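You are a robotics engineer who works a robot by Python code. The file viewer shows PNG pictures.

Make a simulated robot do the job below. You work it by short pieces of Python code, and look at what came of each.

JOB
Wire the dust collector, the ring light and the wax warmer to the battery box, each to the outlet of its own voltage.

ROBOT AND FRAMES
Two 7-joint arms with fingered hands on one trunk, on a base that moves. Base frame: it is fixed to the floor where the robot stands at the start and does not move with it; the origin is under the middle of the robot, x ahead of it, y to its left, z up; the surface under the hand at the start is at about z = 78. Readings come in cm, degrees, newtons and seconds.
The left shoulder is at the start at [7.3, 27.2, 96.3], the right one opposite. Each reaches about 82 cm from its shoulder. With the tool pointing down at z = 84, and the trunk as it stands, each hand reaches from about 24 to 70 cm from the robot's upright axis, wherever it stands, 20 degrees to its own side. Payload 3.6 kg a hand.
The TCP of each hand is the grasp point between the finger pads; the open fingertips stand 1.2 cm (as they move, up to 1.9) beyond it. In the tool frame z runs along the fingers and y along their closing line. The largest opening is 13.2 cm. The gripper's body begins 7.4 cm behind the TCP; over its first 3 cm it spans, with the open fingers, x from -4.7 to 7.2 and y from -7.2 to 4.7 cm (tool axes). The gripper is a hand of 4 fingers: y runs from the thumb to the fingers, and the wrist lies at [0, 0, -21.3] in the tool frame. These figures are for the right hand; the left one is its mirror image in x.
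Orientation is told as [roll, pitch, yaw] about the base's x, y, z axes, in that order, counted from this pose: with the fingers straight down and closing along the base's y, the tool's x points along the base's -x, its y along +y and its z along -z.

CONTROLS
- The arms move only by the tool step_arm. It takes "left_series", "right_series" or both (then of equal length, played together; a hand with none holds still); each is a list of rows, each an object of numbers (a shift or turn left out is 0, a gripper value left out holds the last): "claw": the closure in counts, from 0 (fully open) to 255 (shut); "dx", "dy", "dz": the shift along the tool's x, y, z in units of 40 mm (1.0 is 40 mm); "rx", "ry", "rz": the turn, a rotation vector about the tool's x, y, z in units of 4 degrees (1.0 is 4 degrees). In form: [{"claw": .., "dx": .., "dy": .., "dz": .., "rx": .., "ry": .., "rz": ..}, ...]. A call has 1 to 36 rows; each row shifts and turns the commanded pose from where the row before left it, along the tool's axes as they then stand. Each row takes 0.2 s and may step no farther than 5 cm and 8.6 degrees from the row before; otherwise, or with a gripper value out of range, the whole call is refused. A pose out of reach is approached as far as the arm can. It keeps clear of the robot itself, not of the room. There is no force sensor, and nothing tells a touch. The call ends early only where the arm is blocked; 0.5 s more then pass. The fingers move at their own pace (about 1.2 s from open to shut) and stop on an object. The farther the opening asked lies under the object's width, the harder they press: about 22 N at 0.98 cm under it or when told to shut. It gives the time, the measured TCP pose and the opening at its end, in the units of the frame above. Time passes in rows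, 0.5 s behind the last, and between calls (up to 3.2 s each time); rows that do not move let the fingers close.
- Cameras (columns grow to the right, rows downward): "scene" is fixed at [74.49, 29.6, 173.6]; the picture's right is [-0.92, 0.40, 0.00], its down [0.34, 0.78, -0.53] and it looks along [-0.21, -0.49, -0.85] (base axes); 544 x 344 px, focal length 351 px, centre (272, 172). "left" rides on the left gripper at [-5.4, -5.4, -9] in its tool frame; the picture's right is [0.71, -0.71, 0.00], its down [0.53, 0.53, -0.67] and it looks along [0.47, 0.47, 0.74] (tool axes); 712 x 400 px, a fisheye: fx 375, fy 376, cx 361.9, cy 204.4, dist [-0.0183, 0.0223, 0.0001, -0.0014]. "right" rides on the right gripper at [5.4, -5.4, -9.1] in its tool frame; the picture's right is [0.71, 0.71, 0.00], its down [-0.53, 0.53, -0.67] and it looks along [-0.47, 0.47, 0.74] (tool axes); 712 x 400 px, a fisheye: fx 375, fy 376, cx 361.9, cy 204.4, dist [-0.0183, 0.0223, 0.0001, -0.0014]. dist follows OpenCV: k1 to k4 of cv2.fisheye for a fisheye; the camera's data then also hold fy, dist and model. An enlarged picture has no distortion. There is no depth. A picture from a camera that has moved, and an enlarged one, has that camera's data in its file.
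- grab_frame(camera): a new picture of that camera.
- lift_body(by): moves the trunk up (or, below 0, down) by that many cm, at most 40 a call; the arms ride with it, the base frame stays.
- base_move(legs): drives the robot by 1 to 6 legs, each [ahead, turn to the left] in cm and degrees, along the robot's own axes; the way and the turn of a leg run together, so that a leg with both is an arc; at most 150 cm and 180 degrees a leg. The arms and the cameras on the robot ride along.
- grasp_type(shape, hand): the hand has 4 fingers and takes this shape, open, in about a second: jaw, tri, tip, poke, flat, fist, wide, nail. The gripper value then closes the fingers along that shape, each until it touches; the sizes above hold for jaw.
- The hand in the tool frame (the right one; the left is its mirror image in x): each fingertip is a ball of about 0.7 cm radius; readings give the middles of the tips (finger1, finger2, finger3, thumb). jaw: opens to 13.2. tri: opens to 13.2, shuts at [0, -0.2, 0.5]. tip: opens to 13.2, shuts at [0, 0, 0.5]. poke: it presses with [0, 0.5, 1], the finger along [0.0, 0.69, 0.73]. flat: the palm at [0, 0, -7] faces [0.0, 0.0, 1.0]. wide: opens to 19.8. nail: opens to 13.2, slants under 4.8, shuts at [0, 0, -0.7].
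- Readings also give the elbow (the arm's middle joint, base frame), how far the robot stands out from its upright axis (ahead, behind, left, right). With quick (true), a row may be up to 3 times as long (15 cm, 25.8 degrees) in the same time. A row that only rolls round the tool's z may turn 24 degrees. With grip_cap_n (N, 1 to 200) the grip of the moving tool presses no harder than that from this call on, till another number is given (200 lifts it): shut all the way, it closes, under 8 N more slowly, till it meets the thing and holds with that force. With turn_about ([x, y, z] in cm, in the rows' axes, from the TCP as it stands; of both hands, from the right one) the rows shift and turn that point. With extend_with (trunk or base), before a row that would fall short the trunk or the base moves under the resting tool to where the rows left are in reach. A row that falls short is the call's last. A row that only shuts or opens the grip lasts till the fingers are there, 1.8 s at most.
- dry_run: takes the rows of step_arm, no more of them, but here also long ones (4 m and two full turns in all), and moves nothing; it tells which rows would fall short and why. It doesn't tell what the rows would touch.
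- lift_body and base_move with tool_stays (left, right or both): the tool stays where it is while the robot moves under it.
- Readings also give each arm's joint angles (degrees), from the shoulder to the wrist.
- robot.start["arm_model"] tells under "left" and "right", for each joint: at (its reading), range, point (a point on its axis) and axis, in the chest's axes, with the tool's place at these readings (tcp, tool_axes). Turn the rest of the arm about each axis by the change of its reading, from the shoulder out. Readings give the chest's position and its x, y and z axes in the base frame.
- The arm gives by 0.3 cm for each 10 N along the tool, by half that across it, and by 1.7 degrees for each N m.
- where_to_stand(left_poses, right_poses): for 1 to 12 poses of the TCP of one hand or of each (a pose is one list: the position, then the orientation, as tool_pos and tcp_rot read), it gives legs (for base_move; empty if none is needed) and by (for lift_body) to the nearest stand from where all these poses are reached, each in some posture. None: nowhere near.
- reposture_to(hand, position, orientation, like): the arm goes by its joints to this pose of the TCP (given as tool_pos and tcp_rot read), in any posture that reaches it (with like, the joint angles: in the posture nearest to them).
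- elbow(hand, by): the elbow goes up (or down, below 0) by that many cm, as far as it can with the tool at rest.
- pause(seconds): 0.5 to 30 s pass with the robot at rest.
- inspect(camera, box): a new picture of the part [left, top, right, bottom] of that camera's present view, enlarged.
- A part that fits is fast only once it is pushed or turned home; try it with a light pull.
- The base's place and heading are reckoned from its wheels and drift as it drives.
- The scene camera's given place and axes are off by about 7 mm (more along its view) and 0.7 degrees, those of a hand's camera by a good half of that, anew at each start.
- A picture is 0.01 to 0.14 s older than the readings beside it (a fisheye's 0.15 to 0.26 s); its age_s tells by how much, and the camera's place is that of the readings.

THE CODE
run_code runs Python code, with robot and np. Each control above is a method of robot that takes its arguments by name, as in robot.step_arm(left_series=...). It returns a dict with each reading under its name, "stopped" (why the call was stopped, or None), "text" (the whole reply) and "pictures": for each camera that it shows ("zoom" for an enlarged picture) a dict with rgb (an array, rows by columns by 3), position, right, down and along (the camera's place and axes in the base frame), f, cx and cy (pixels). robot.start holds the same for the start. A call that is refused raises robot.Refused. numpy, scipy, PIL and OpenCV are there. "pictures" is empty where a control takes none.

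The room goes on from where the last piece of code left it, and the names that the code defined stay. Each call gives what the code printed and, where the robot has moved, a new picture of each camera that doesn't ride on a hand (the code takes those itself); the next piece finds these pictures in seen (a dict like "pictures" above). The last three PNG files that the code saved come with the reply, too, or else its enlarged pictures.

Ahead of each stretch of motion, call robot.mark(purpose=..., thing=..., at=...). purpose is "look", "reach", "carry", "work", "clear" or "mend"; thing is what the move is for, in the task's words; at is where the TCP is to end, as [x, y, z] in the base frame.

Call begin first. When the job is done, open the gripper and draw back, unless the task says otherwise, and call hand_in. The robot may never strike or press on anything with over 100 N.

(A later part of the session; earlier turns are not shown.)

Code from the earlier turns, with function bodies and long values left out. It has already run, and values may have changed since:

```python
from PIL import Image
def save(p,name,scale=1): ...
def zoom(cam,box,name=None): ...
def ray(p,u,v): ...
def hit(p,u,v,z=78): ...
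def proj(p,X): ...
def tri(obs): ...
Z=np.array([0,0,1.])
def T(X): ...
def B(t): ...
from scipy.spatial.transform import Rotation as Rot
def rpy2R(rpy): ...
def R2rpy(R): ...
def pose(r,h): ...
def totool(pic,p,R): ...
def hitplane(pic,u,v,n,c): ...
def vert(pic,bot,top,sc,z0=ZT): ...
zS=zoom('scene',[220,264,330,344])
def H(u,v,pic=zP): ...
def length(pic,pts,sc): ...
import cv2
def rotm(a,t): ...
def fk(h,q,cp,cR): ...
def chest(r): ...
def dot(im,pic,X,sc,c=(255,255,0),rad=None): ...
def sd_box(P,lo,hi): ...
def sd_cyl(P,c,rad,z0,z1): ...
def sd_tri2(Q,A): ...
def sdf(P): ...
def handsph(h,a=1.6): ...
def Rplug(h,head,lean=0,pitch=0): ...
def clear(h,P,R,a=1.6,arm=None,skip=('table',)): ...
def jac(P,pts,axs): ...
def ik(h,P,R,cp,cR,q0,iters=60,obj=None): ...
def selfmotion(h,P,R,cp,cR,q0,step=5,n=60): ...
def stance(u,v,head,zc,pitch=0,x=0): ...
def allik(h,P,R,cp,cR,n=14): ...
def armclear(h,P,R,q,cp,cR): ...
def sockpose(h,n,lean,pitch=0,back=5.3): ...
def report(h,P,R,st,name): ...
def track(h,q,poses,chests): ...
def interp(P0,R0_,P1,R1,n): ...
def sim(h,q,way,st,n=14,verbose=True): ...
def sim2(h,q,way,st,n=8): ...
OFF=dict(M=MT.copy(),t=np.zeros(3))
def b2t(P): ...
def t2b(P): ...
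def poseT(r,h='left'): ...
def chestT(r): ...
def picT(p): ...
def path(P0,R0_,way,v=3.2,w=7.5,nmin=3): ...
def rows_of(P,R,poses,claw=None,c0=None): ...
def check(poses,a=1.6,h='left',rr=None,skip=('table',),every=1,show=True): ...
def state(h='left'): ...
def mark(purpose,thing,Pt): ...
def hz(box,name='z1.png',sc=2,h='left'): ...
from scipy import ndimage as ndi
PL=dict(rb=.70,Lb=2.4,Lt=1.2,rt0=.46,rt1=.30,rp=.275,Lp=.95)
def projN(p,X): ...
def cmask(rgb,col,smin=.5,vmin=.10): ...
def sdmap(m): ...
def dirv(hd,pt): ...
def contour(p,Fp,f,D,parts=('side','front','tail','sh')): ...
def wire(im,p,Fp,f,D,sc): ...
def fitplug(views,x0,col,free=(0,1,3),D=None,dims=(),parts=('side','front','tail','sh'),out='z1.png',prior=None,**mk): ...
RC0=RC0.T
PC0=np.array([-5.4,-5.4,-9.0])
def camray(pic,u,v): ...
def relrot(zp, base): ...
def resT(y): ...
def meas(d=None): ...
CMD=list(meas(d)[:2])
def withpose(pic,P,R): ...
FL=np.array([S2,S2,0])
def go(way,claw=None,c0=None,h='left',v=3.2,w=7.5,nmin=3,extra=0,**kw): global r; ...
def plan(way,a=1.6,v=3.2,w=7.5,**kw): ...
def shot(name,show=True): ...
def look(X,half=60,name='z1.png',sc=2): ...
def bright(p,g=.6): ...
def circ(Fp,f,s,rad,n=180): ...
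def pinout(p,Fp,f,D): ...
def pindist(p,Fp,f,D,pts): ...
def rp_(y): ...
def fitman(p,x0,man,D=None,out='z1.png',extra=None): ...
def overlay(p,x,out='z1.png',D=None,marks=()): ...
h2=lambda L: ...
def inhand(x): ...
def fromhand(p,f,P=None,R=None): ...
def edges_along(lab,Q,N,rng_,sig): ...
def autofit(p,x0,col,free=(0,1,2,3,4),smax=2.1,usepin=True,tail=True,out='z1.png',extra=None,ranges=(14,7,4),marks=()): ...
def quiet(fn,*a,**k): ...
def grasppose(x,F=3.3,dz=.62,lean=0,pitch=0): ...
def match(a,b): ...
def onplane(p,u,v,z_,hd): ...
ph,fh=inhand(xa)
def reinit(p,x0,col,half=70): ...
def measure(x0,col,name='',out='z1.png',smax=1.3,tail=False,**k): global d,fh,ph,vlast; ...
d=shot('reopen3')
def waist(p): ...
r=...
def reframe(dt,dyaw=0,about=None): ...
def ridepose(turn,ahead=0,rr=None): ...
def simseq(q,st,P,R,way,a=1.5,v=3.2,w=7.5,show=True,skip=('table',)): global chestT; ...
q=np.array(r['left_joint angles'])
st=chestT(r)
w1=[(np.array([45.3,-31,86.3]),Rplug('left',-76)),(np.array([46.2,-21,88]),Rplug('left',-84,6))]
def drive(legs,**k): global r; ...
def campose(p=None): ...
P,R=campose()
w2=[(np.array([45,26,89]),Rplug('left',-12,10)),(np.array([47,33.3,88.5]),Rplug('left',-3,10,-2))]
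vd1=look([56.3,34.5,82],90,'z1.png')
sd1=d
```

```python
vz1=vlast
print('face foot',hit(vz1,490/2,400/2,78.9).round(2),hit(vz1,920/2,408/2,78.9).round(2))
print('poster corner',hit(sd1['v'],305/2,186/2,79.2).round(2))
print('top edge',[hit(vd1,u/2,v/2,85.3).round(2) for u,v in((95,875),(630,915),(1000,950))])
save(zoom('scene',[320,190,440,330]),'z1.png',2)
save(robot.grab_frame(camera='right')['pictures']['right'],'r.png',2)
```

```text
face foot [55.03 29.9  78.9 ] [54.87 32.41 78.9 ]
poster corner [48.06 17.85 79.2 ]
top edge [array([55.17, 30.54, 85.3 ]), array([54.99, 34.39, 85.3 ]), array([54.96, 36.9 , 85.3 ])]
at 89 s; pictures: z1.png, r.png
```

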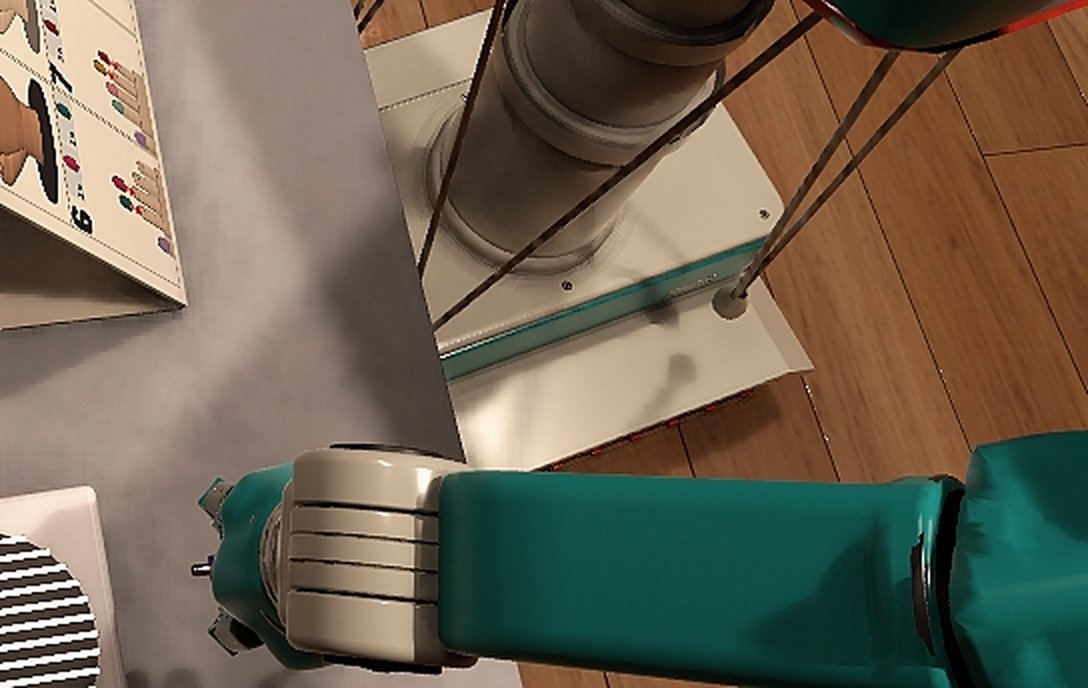

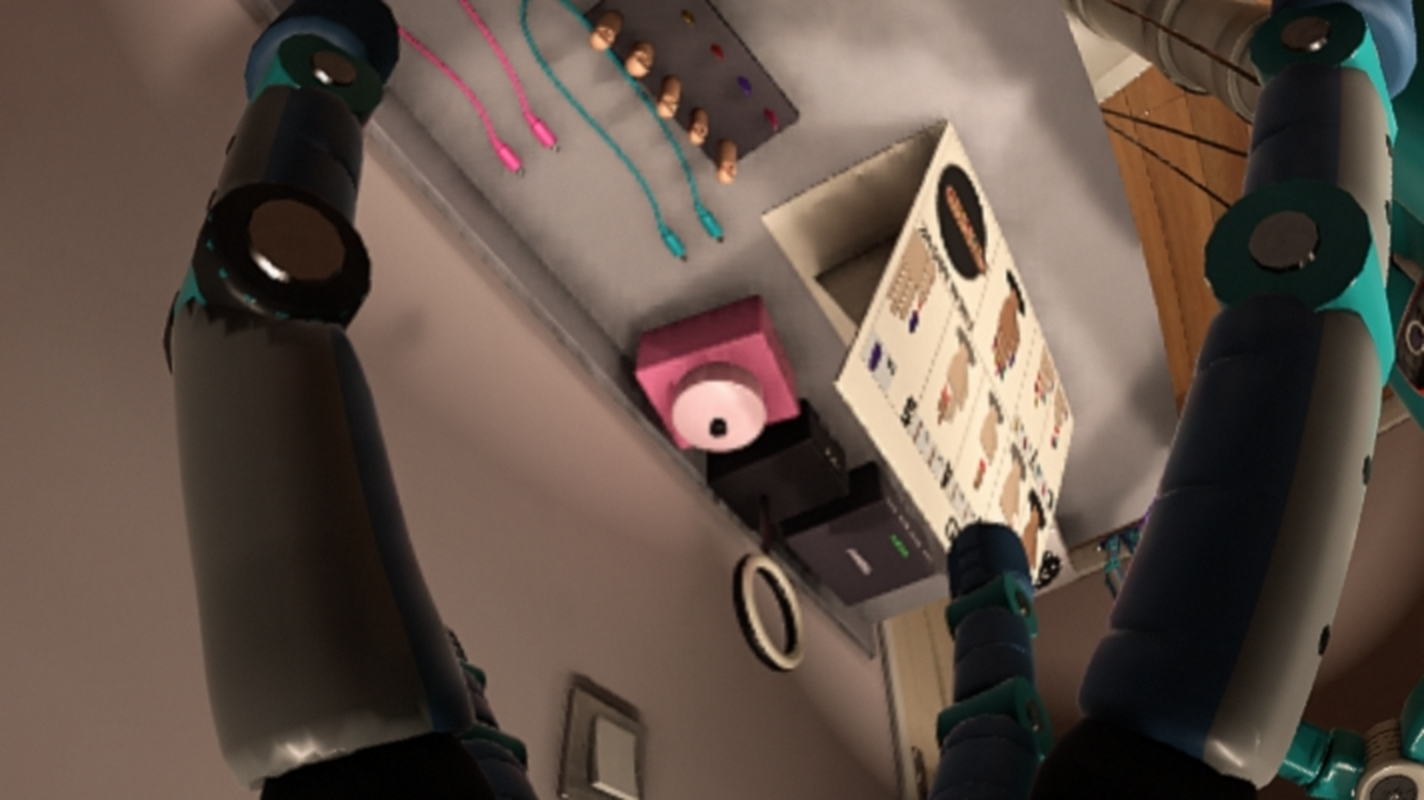

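```python
dt=np.array([1.3,.85,0]);reframe(dt)
def shiftpic(p,dt): q=dict(p);q['position']=p['position']+dt;return q
vd1=shiftpic(vd1,dt);vz1=shiftpic(vz1,dt)
LF=np.cross([0,0,-1.],FL)
def sethand(F,left,below,yaw,up):
    return FL*F+LF*left+np.array([0,0,below]),(FL*np.cos(np.radians(yaw))+LF*np.sin(np.radians(yaw)))*np.cos(np.radians(up))-np.array([0,0,1.])*np.sin(np.radians(up))
def handfor(Fp,head,up,lean,p=None,f=None):
    p=ph if p is None else p;f=fh if f is None else f
    R=Rplug('left',head,lean,0);a=R@f;b=dirv(head,up);ax=np.cross(a,b);s=np.linalg.norm(ax)
    if s>1e-9: R=rotm(ax,np.arcsin(s))@R
    return np.array(Fp)-R@p,R
ph,fh=sethand(3.02,.14,1.07,4,1.5)
Sx=np.array([56.35,33.3,81.9]);nh=2.5
tgt=handfor(Sx-dirv(nh,0)*3.2,nh,2,10);print(tgt[0])
mark('carry','plug of the purple cable to the dust collector',tgt[0])
go([tgt],v=2)
d=shot('dust2');sd2=d;vd2=look(Sx-dirv(nh,0)*1.6,62,None)
Image.fromarray(cv2.resize(bright(vd2),None,fx=2,fy=2,interpolation=cv2.INTER_CUBIC)).save('z1.png');print(r['left_fingertips'])
```

```text
[50.11367318 33.29492015 82.91440815]
t 90.7 stopped None P [50.21 33.53 82.84] head -2.1 nose-up 1.2 up [-0.015  0.172  0.985] w 1.17 q [97.0, 53.5, -128.4, 85.3, -50.3, 41.0, 142.8] elbow [ 29.1  42.1 123.7]
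  cmd [50.11 33.29 82.91] read-cmd [[0.1, 0.23, -0.07], [0.04, 0.27, 0.13]] rot [-0.09 -0.05 -0.39]
  cam-cmd [ 0.12  0.22 -0.05]
[[-1.31, -0.02, 0.51], [-0.03, 1.29, 0.51], [1.36, -0.05, 0.47], [0.06, -1.26, 0.56]]
at 93 s; pictures: scene, l.png, z1.png
```

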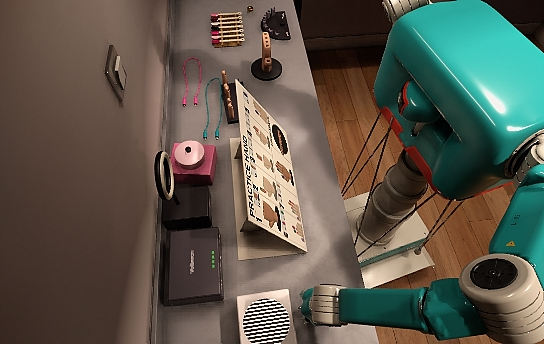

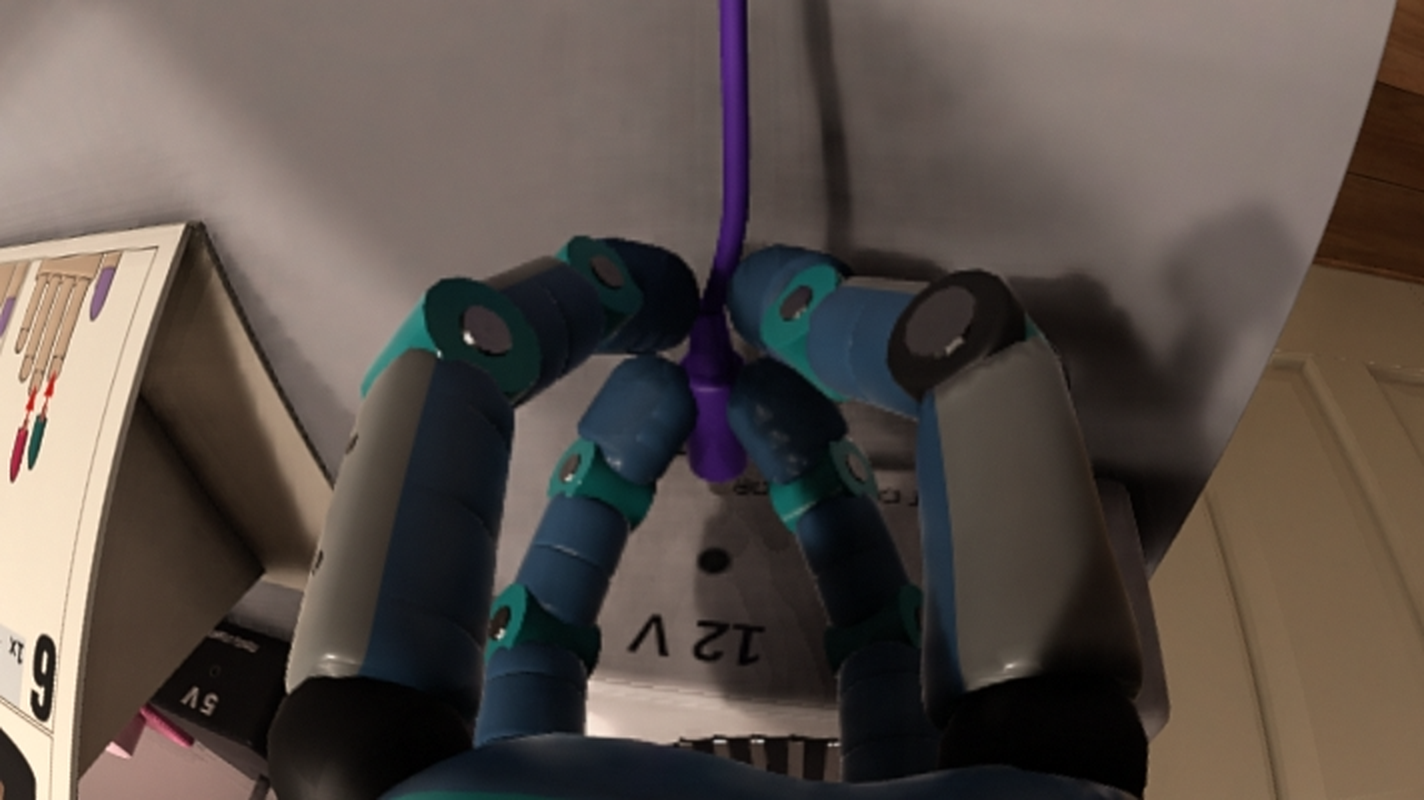

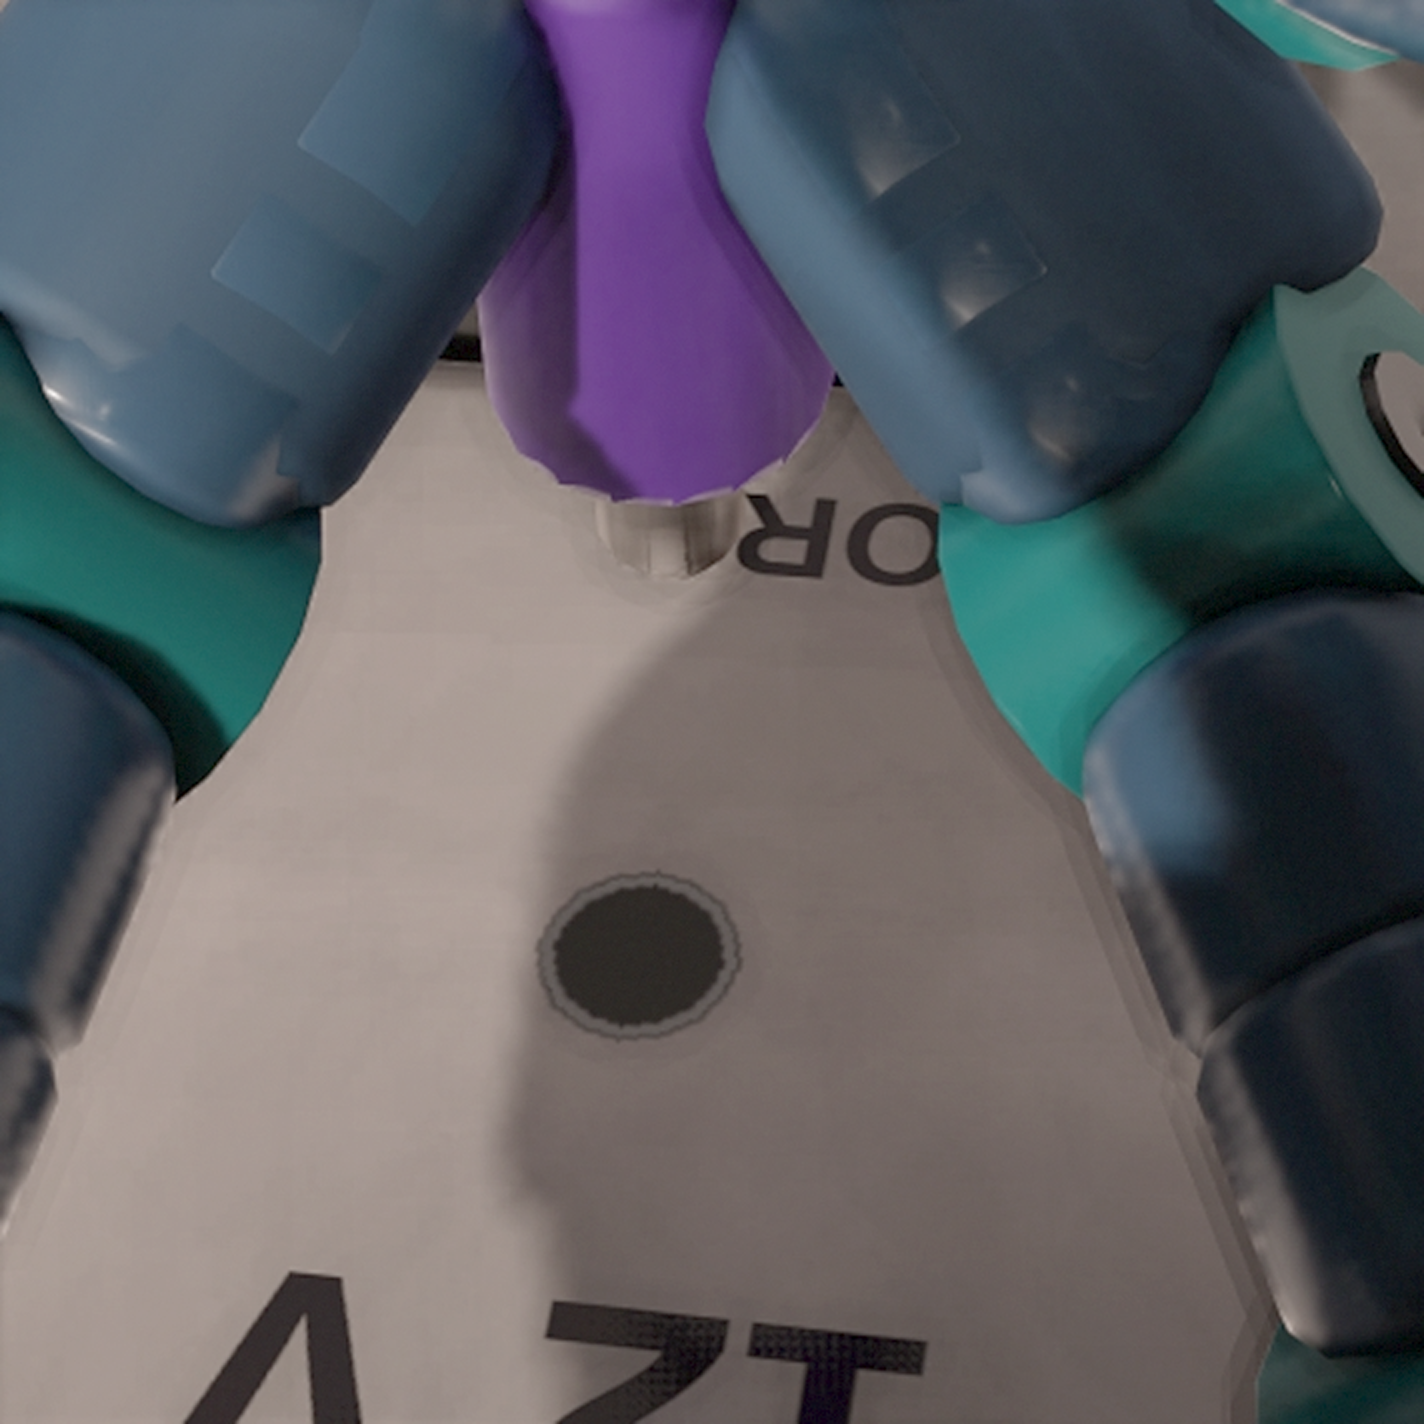

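```python
pts=[tri([(vz1,a[0]/2,a[1]/2),(vd2,b[0]/2,b[1]/2)]) for a,b in(((522,1016),(290,1272)),((562,1020),(342,1277)),((874,1042),(752,1322)))]
for X,e in pts: print(X.round(2),e)
f1=hit(vd2,440/2,358/2,78.9);f2=hit(vd2,845/2,386/2,78.9);print('foot',f1.round(2),f2.round(2))
print('top',[hit(sd2['v'],u/2,v/2,85.2).round(2) for u,v in((592,680),(835,708))])
# face heading from horizontal lines on it (ray-plane direction, needs no depth)
def linehead(p,a,b):
    n=np.cross(ray(p,*a),ray(p,*b));dv=np.cross(n,Z);dv*=np.sign(dv[1]);return np.degrees(np.arctan2(-dv[0],dv[1]))
print('head',linehead(vd2,(145,636),(463,671)),linehead(vd2,(220,179),(422,193)),linehead(sd2['v'],(296,340),(417,354)),linehead(vd1,(47,430),(315,452)))
for u_ in(56.2,56.35,56.5):
    S_=hitplane(vd2,639/2,956/2,dirv(nh,0),np.array([u_,33.3,0])@dirv(nh,0));print(u_,S_.round(2),'dia',np.linalg.norm(hitplane(vd2,554/2,956/2,dirv(nh,0),S_@dirv(nh,0))-hitplane(vd2,725/2,956/2,dirv(nh,0),S_@dirv(nh,0))).round(3))
man=dict(body=h2([(478,300),(484,370),(495,415),(520,455),(562,483),(612,499),(680,502),(740,487),(785,460),(822,420),(834,385)]),pin=h2([(596,515),(600,540),(625,570),(665,580),(705,570),(735,540),(742,505)]))
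xm=fitman(vd2,fromhand(ph,fh),man);inhand(xm)
```

```text
[56.13 31.95 83.73] [0.02, 0.02]
[56.16 32.14 83.7 ] [0.02, 0.02]
[56.15 33.67 83.67] [0.02, 0.02]
foot [56.33 31.47 78.9 ] [56.26 33.35 78.9 ]
top [array([56.71, 30.86, 85.2 ]), array([56.47, 35.87, 85.2 ])]
head 2.0984535582322548 2.310322757792475 2.731405267000534 1.874149401509393
56.2 [56.21 32.96 82.1 ] dia 0.681
56.35 [56.37 32.93 82.  ] dia 0.688
56.5 [56.52 32.91 81.9 ] dia 0.696
fit [53.03 33.13 81.92  0.32  0.45] rms 0.8 sd [0.07 0.01 0.06 0.29 0.34]
in hand: F 2.90 left 0.10 below TCP 1.05  yaw 2.1 nose-up -0.4
at 93 s; pictures: z1.png
```

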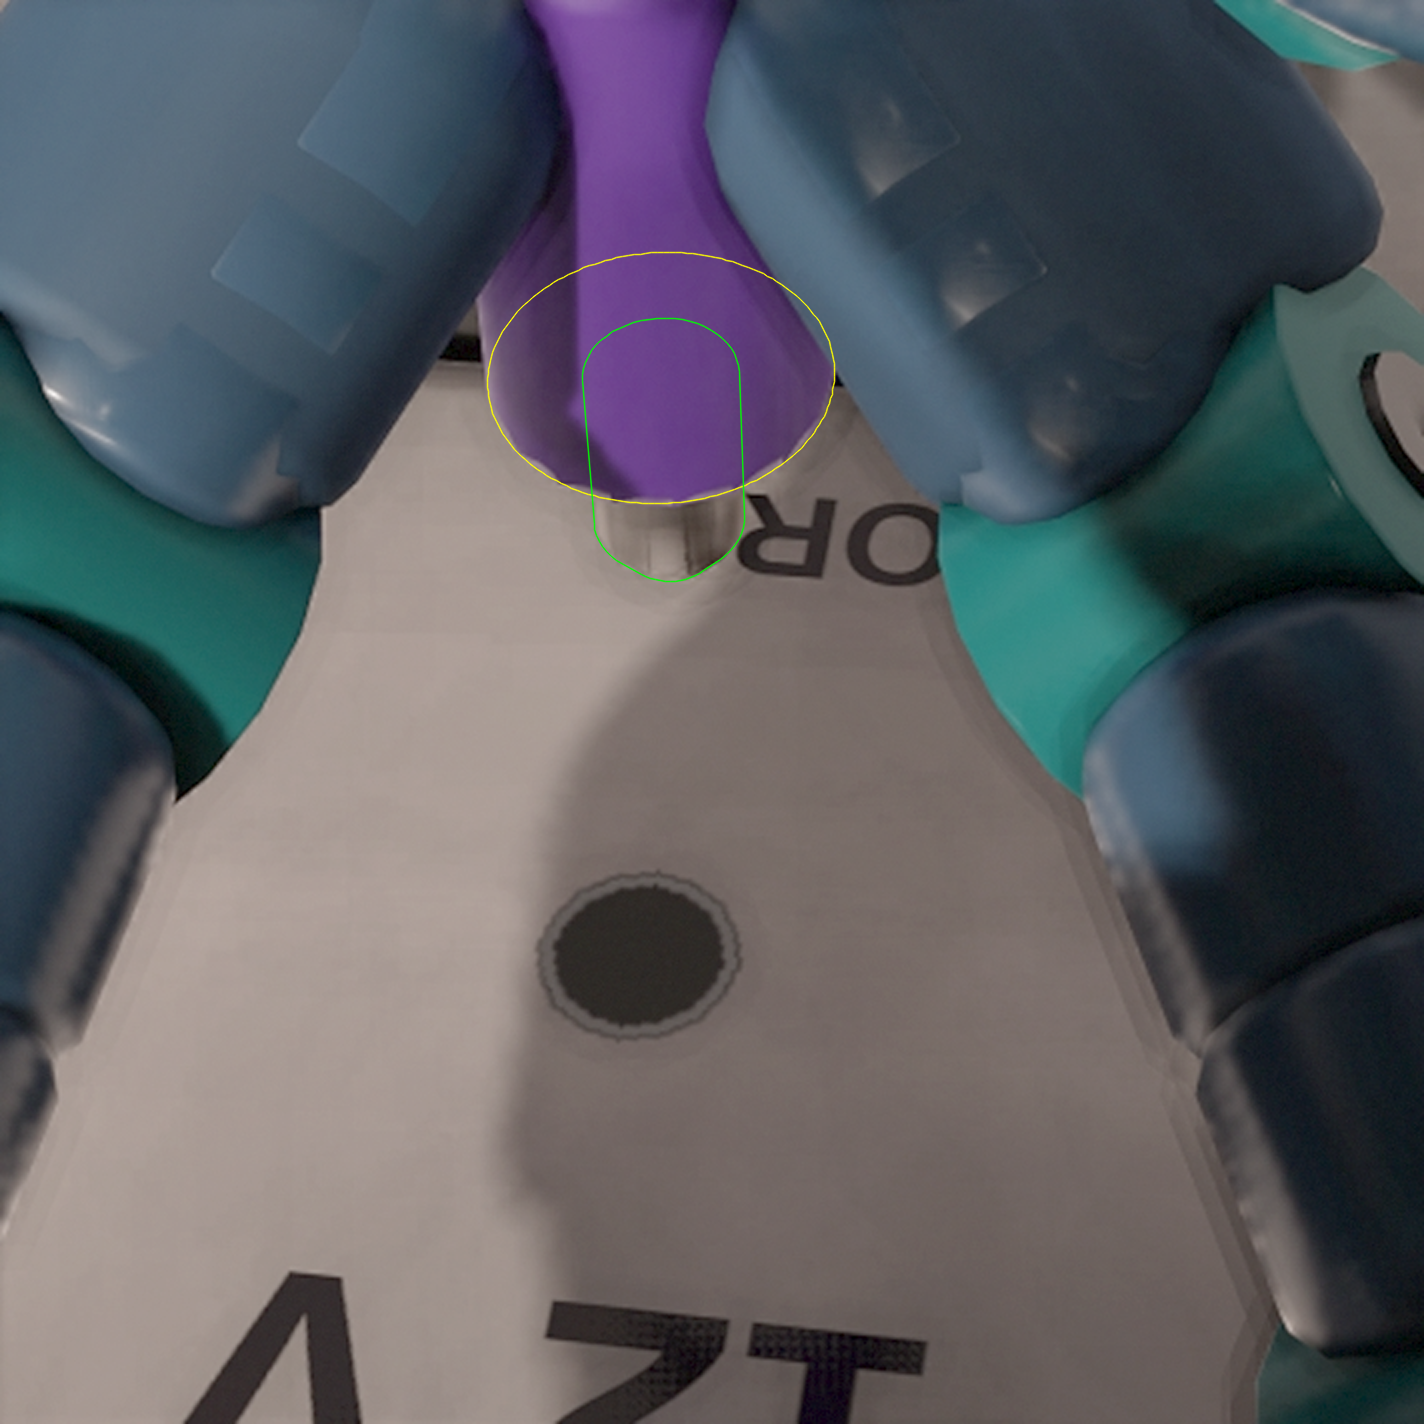

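```python
def fitsock(p,S0,nh,rad=.341,angs=np.linspace(-110,110,19),rg=(30,12,5),verbose=True):
    """dark disc on the face plane through S0; returns its centre. angle 0 = top of the disc"""
    n=dirv(nh,0);lf=np.cross(Z,n);S=np.array(S0,float);g=cv2.cvtColor(bright(p,.5),cv2.COLOR_RGB2GRAY).astype(np.float32);a=np.radians(angs)
    dv=np.outer(np.cos(a),Z)+np.outer(np.sin(a),lf)
    def score(S_):
        qi=projN(p,S_+dv*(rad-.025))-.5;qo=projN(p,S_+dv*(rad+.025))-.5;qc=projN(p,S_+dv*(rad-.08))-.5
        sm=lambda q:ndi.map_coordinates(g,q[:,::-1].T,order=1,mode='nearest')
        return np.mean(np.tanh((sm(qo)-sm(qi))/25))-np.mean(sm(qc))/400
    for half,step in((.5,.025),(.04,.004)):
        c=np.arange(-half,half+1e-6,step);sc=np.array([[score(S+lf*i+Z*j) for j in c] for i in c]);
        if step<.01:
            w_=np.exp((sc-sc.max())/.01);S=S+lf*(w_.sum(1)@c)/w_.sum()+Z*(w_.sum(0)@c)/w_.sum()
        else:
            i,j=np.unravel_index(sc.argmax(),sc.shape);S=S+lf*c[i]+Z*c[j]
    if verbose: print('socket',S.round(2),'score',sc.max().round(2))
    return S
def gap(x,S,nh):
    n=dirv(nh,0);t=x[:3]+dirv(x[3],x[4])*PL['Lp']-S
    print('pin tip: depth %.2f left %.2f up %.2f | yaw %.1f nose-up %.1f'%(t@n,t@np.cross(Z,n),t[2],x[3]-nh,x[4]));return t
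nh=2.2;Sx=fitsock(vd2,[56.23,32.95,82.08],nh,angs=np.linspace(-180,180,25))
ph,fh=sethand(2.95,.10,1.08,2.6,0)
def tippose(S,nh,depth,up,lean,dl=0,dz=0):
    n=dirv(nh,0);tip=S+n*depth+np.cross(Z,n)*dl+Z*dz;return handfor(tip-dirv(nh,up)*PL['Lp'],nh,up,lean)
tg=tippose(Sx,nh,-.45,3,10);mark('work','plug of the purple cable into the dust collector',tippose(Sx,nh,.9,3,10)[0])
go([tg],v=1.2)
d=shot('dust3',False);vd3=look(Sx-dirv(nh,0)*1.8,62,None)
S3=fitsock(vd3,Sx,nh,angs=np.linspace(-100,100,17))
xm=autofit(vd3,reinit(vd3,fromhand(ph,fh),'purple'),'purple',smax=.8,tail=True,ranges=(12,7,4),marks=[circ(S3,dirv(nh,0),0,.341)]);inhand(xm);gap(xm,S3,nh);print(r['left_fingertips'])
```

```text
socket [56.23 32.95 82.09] score 0.82
t 94.5 stopped None P [52.02 33.19 82.76] head -0.5 nose-up 3.4 up [-0.056  0.168  0.984] w 1.16 q [96.7, 51.9, -127.9, 82.9, -50.0, 39.7, 144.1] elbow [ 29.9  41.4 123.2]
  cmd [51.89 33.01 82.95] read-cmd [[0.13, 0.18, -0.19], [0.11, 0.31, 0.16]] rot [ 0.16  0.09 -0.08]
  cam-cmd [ 0.1   0.22 -0.02]
socket [56.23 32.96 82.07] score 0.92
fit [54.85 32.91 82.07  1.84  2.43] n 31 med 0.48 inl 0.77
in hand: F 2.91 left 0.11 below TCP 1.05  yaw 2.3 nose-up -0.6
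pin tip: depth -0.50 left 0.00 up 0.04 | yaw -0.4 nose-up 2.4
[[-1.25, -0.03, 0.51], [-0.03, 1.29, 0.51], [1.36, -0.05, 0.47], [0.06, -1.26, 0.56]]
at 95 s; pictures: scene, z1.png
```

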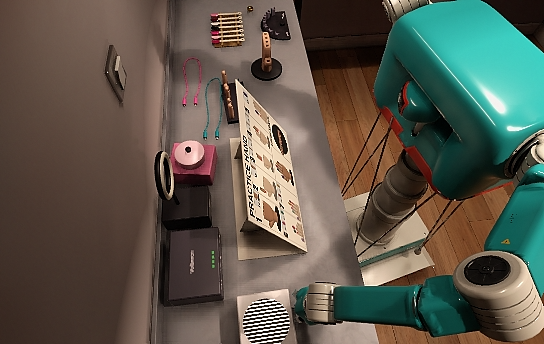

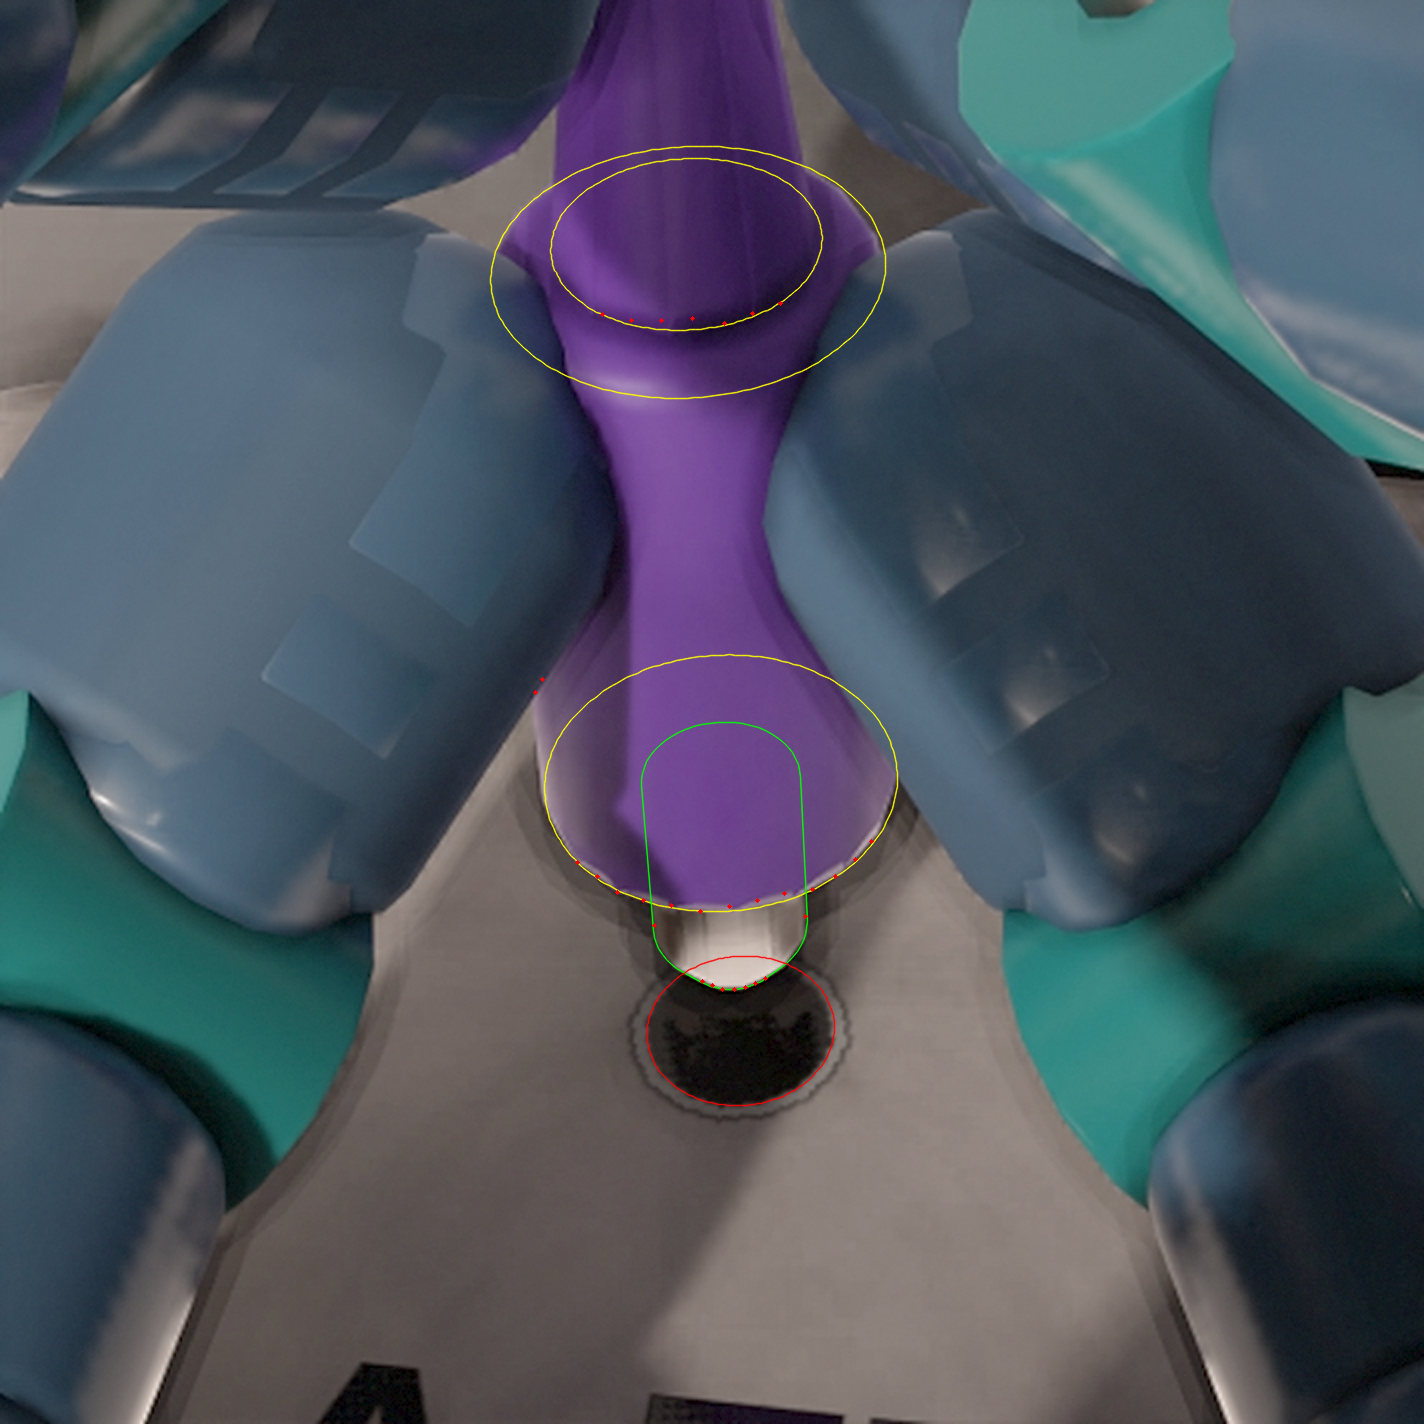

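```python
ph,fh=inhand(xm);Sx=S3
def push(dist,dl=0,dz=0,v=.35):
    n=dirv(nh,0);go([(CMD[0]+n*dist+np.cross(Z,n)*dl+Z*dz,CMD[1])],v=v)
def seat(name,col,usepin=False,angs=np.linspace(-70,70,11),out='z1.png'):
    global d,vlast
    d=shot(name,False);vlast=look(Sx-dirv(nh,0)*1.3,62,None)
    x=fromhand(ph,fh)
    try:
        x=autofit(vlast,reinit(vlast,x,col),col,free=(0,1,2,3),smax=.8,tail=False,usepin=usepin,ranges=(10,6,4),out=out,marks=[circ(Sx,dirv(nh,0),0,.341)],extra=lambda y:[((y[:3]-fromhand(ph,fh)[:3])@ray(vlast,356,356))*20,(y[3]-fromhand(ph,fh)[3])*.3]);inhand(x);gap(x,Sx,nh)
    except Exception as e: print(e);overlay(vlast,x,out)
    print(r['left_fingertips']);return x
push(1.1,dz=-.03)
xm=seat('dust4','purple')
```

```text
in hand: F 2.91 left 0.11 below TCP 1.05  yaw 2.3 nose-up -0.6
t 96.6 stopped None P [52.79 33.31 82.84] head -0.4 nose-up 3.3 up [-0.055  0.169  0.984] w 1.16 q [95.9, 50.9, -126.9, 80.3, -49.1, 41.0, 143.1] elbow [ 30.4  41.4 122.9]
  cmd [52.99 33.05 82.92] read-cmd [[-0.19, 0.26, -0.08], [-0.23, 0.14, 0.1]] rot [0.1  0.11 0.04]
  cam-cmd [-0.1   0.34  0.04]
fit [56.01 32.92 82.13  1.46  2.43] n 19 med 0.65 inl 0.81
in hand: F 2.97 left 0.06 below TCP 0.97  yaw 2.0 nose-up -0.7
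pin tip: depth 0.67 left -0.04 up 0.10 | yaw -0.7 nose-up 2.4
[[-1.19, -0.04, 0.54], [-0.03, 1.29, 0.51], [1.17, 0.01, 0.51], [0.06, -1.26, 0.56]]
at 97 s; pictures: scene, z1.png
```

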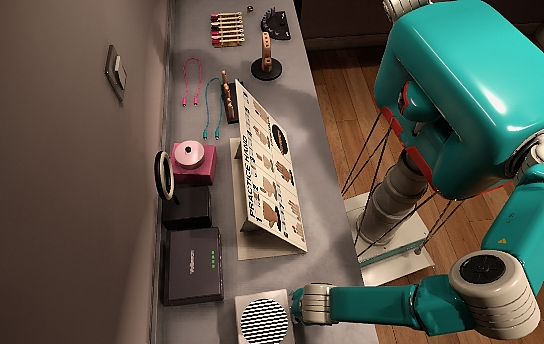

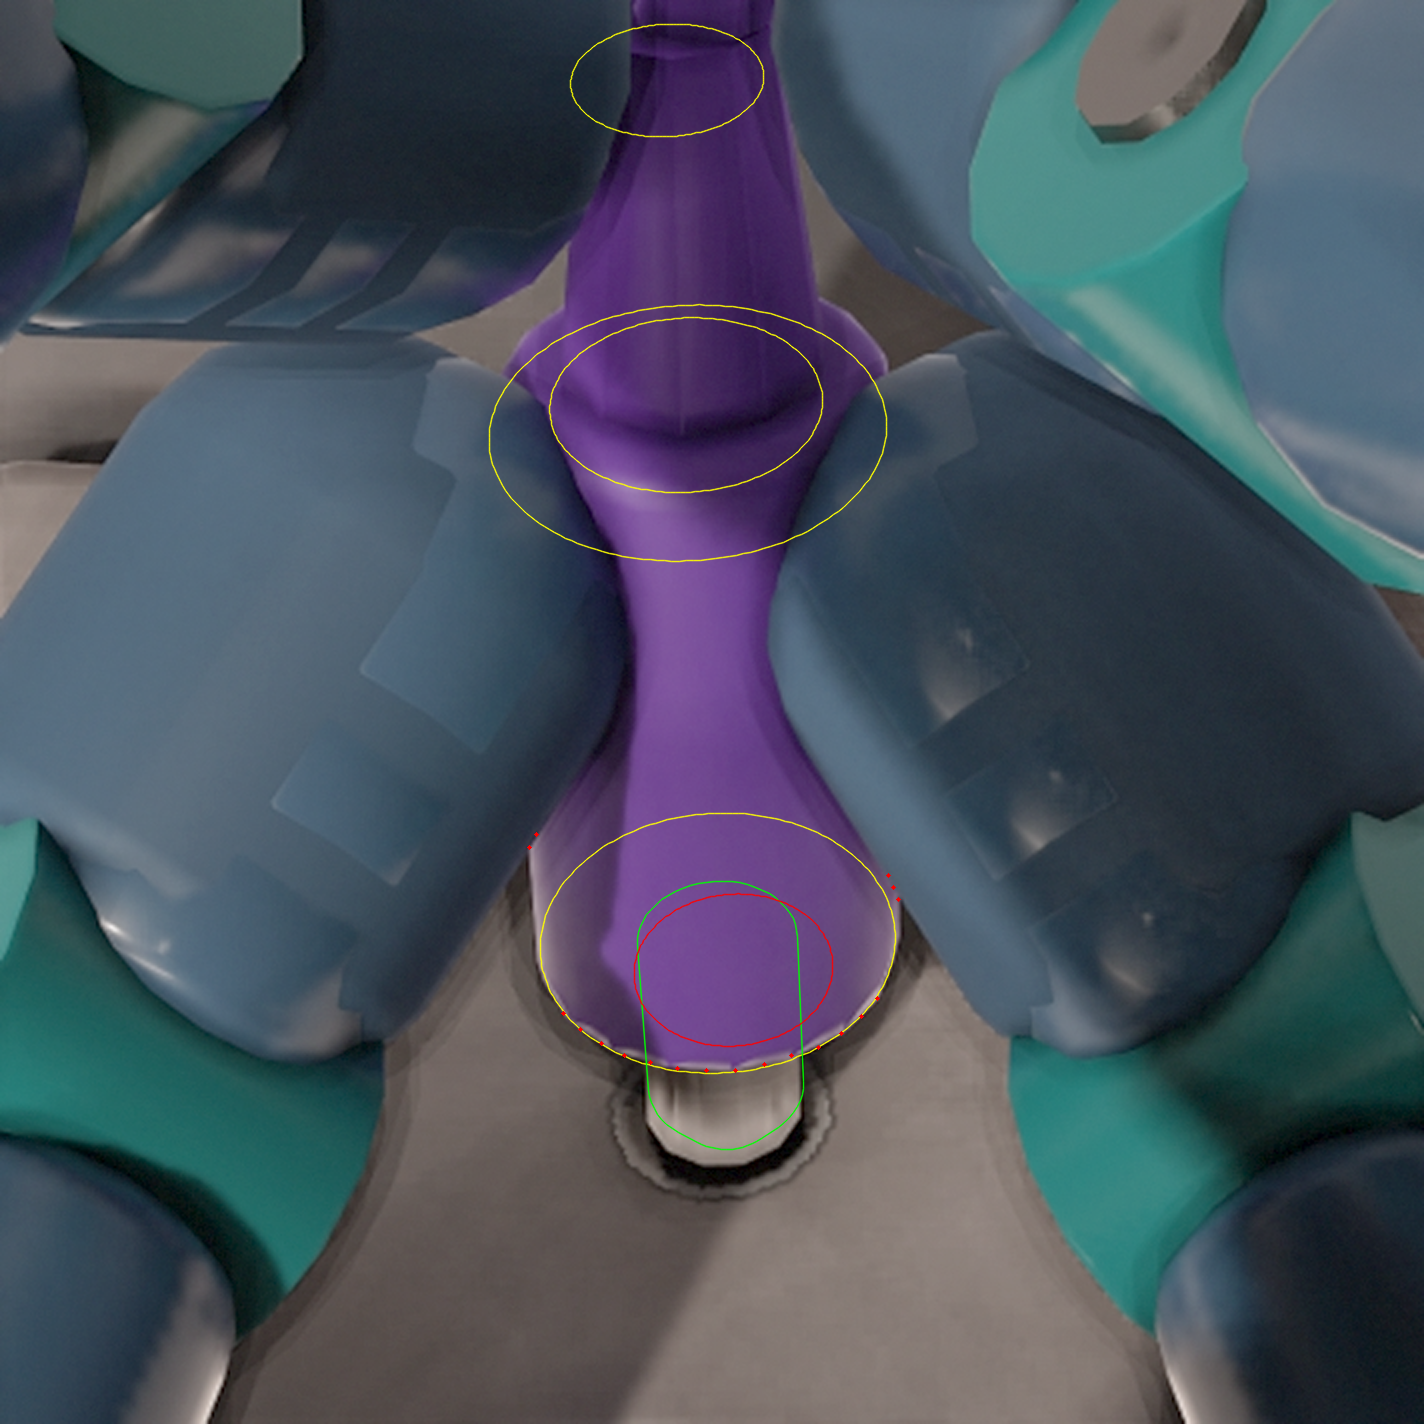

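```python
zs=zoom('scene',[220,264,330,344]);im=np.hstack([zS['rgb'],zs['rgb']]);Image.fromarray(cv2.resize(im,None,fx=1.5,fy=1.5)).save('z2.png')
d=shot('dust5');vq=look(Sx+[0.3,0,1.2],100,None);Image.fromarray(cv2.resize(bright(vq),None,fx=2,fy=2,interpolation=cv2.INTER_CUBIC)).save('z1.png')
print(r['text'])
```

```text
cam-cmd [-0.1   0.34  0.04]
clock: 96.6
left_tool_pos: [60.47, 16.31, 82.04]
left_tcp_rot: [9.2, -4.5, -153.2]
left_grip_width: 1.16
left_shape: jaw
left_fingertips: [[-1.19, -0.04, 0.54], [-0.03, 1.29, 0.51], [1.17, 0.01, 0.51], [0.06, -1.26, 0.56]]
left_joint angles: [95.9, 50.9, -126.9, 80.3, -49.1, 41.0, 143.1]
left_elbow: [41.49, 30.67, 122.1]
right_tool_pos: [43.52, -60.75, 130.84]
right_tcp_rot: [0.1, 0.4, -3.4]
right_grip_width: 13.17
right_shape: nail
right_fingertips: [[9.63, 0.02, -0.89], [0.01, 7.24, 0.43], [-9.64, -0.03, -0.93], [-0.02, -7.23, 0.47]]
right_joint angles: [148.9, 79.9, -126.6, 64.1, -56.6, 114.8, 94.9]
right_elbow: [18.27, -58.88, 138.72]
left joints allow a turn about the tool's z of: [320.0, -40.0]
trunk travel left (down, up): [-42.8, 24.8]
robot x, y, heading: [6.67, -9.26, -3.5]
stands out: [57.3, 25.6, 49.6, 57.0]
chest position: [7.2, -9.69, 115.04]
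chest axes: [[0.9979, -0.058, -0.0279], [0.058, 0.9983, 0.0], [0.0278, -0.0016, 0.9996]]
at 97 s; pictures: z2.png, l.png, z1.png
```

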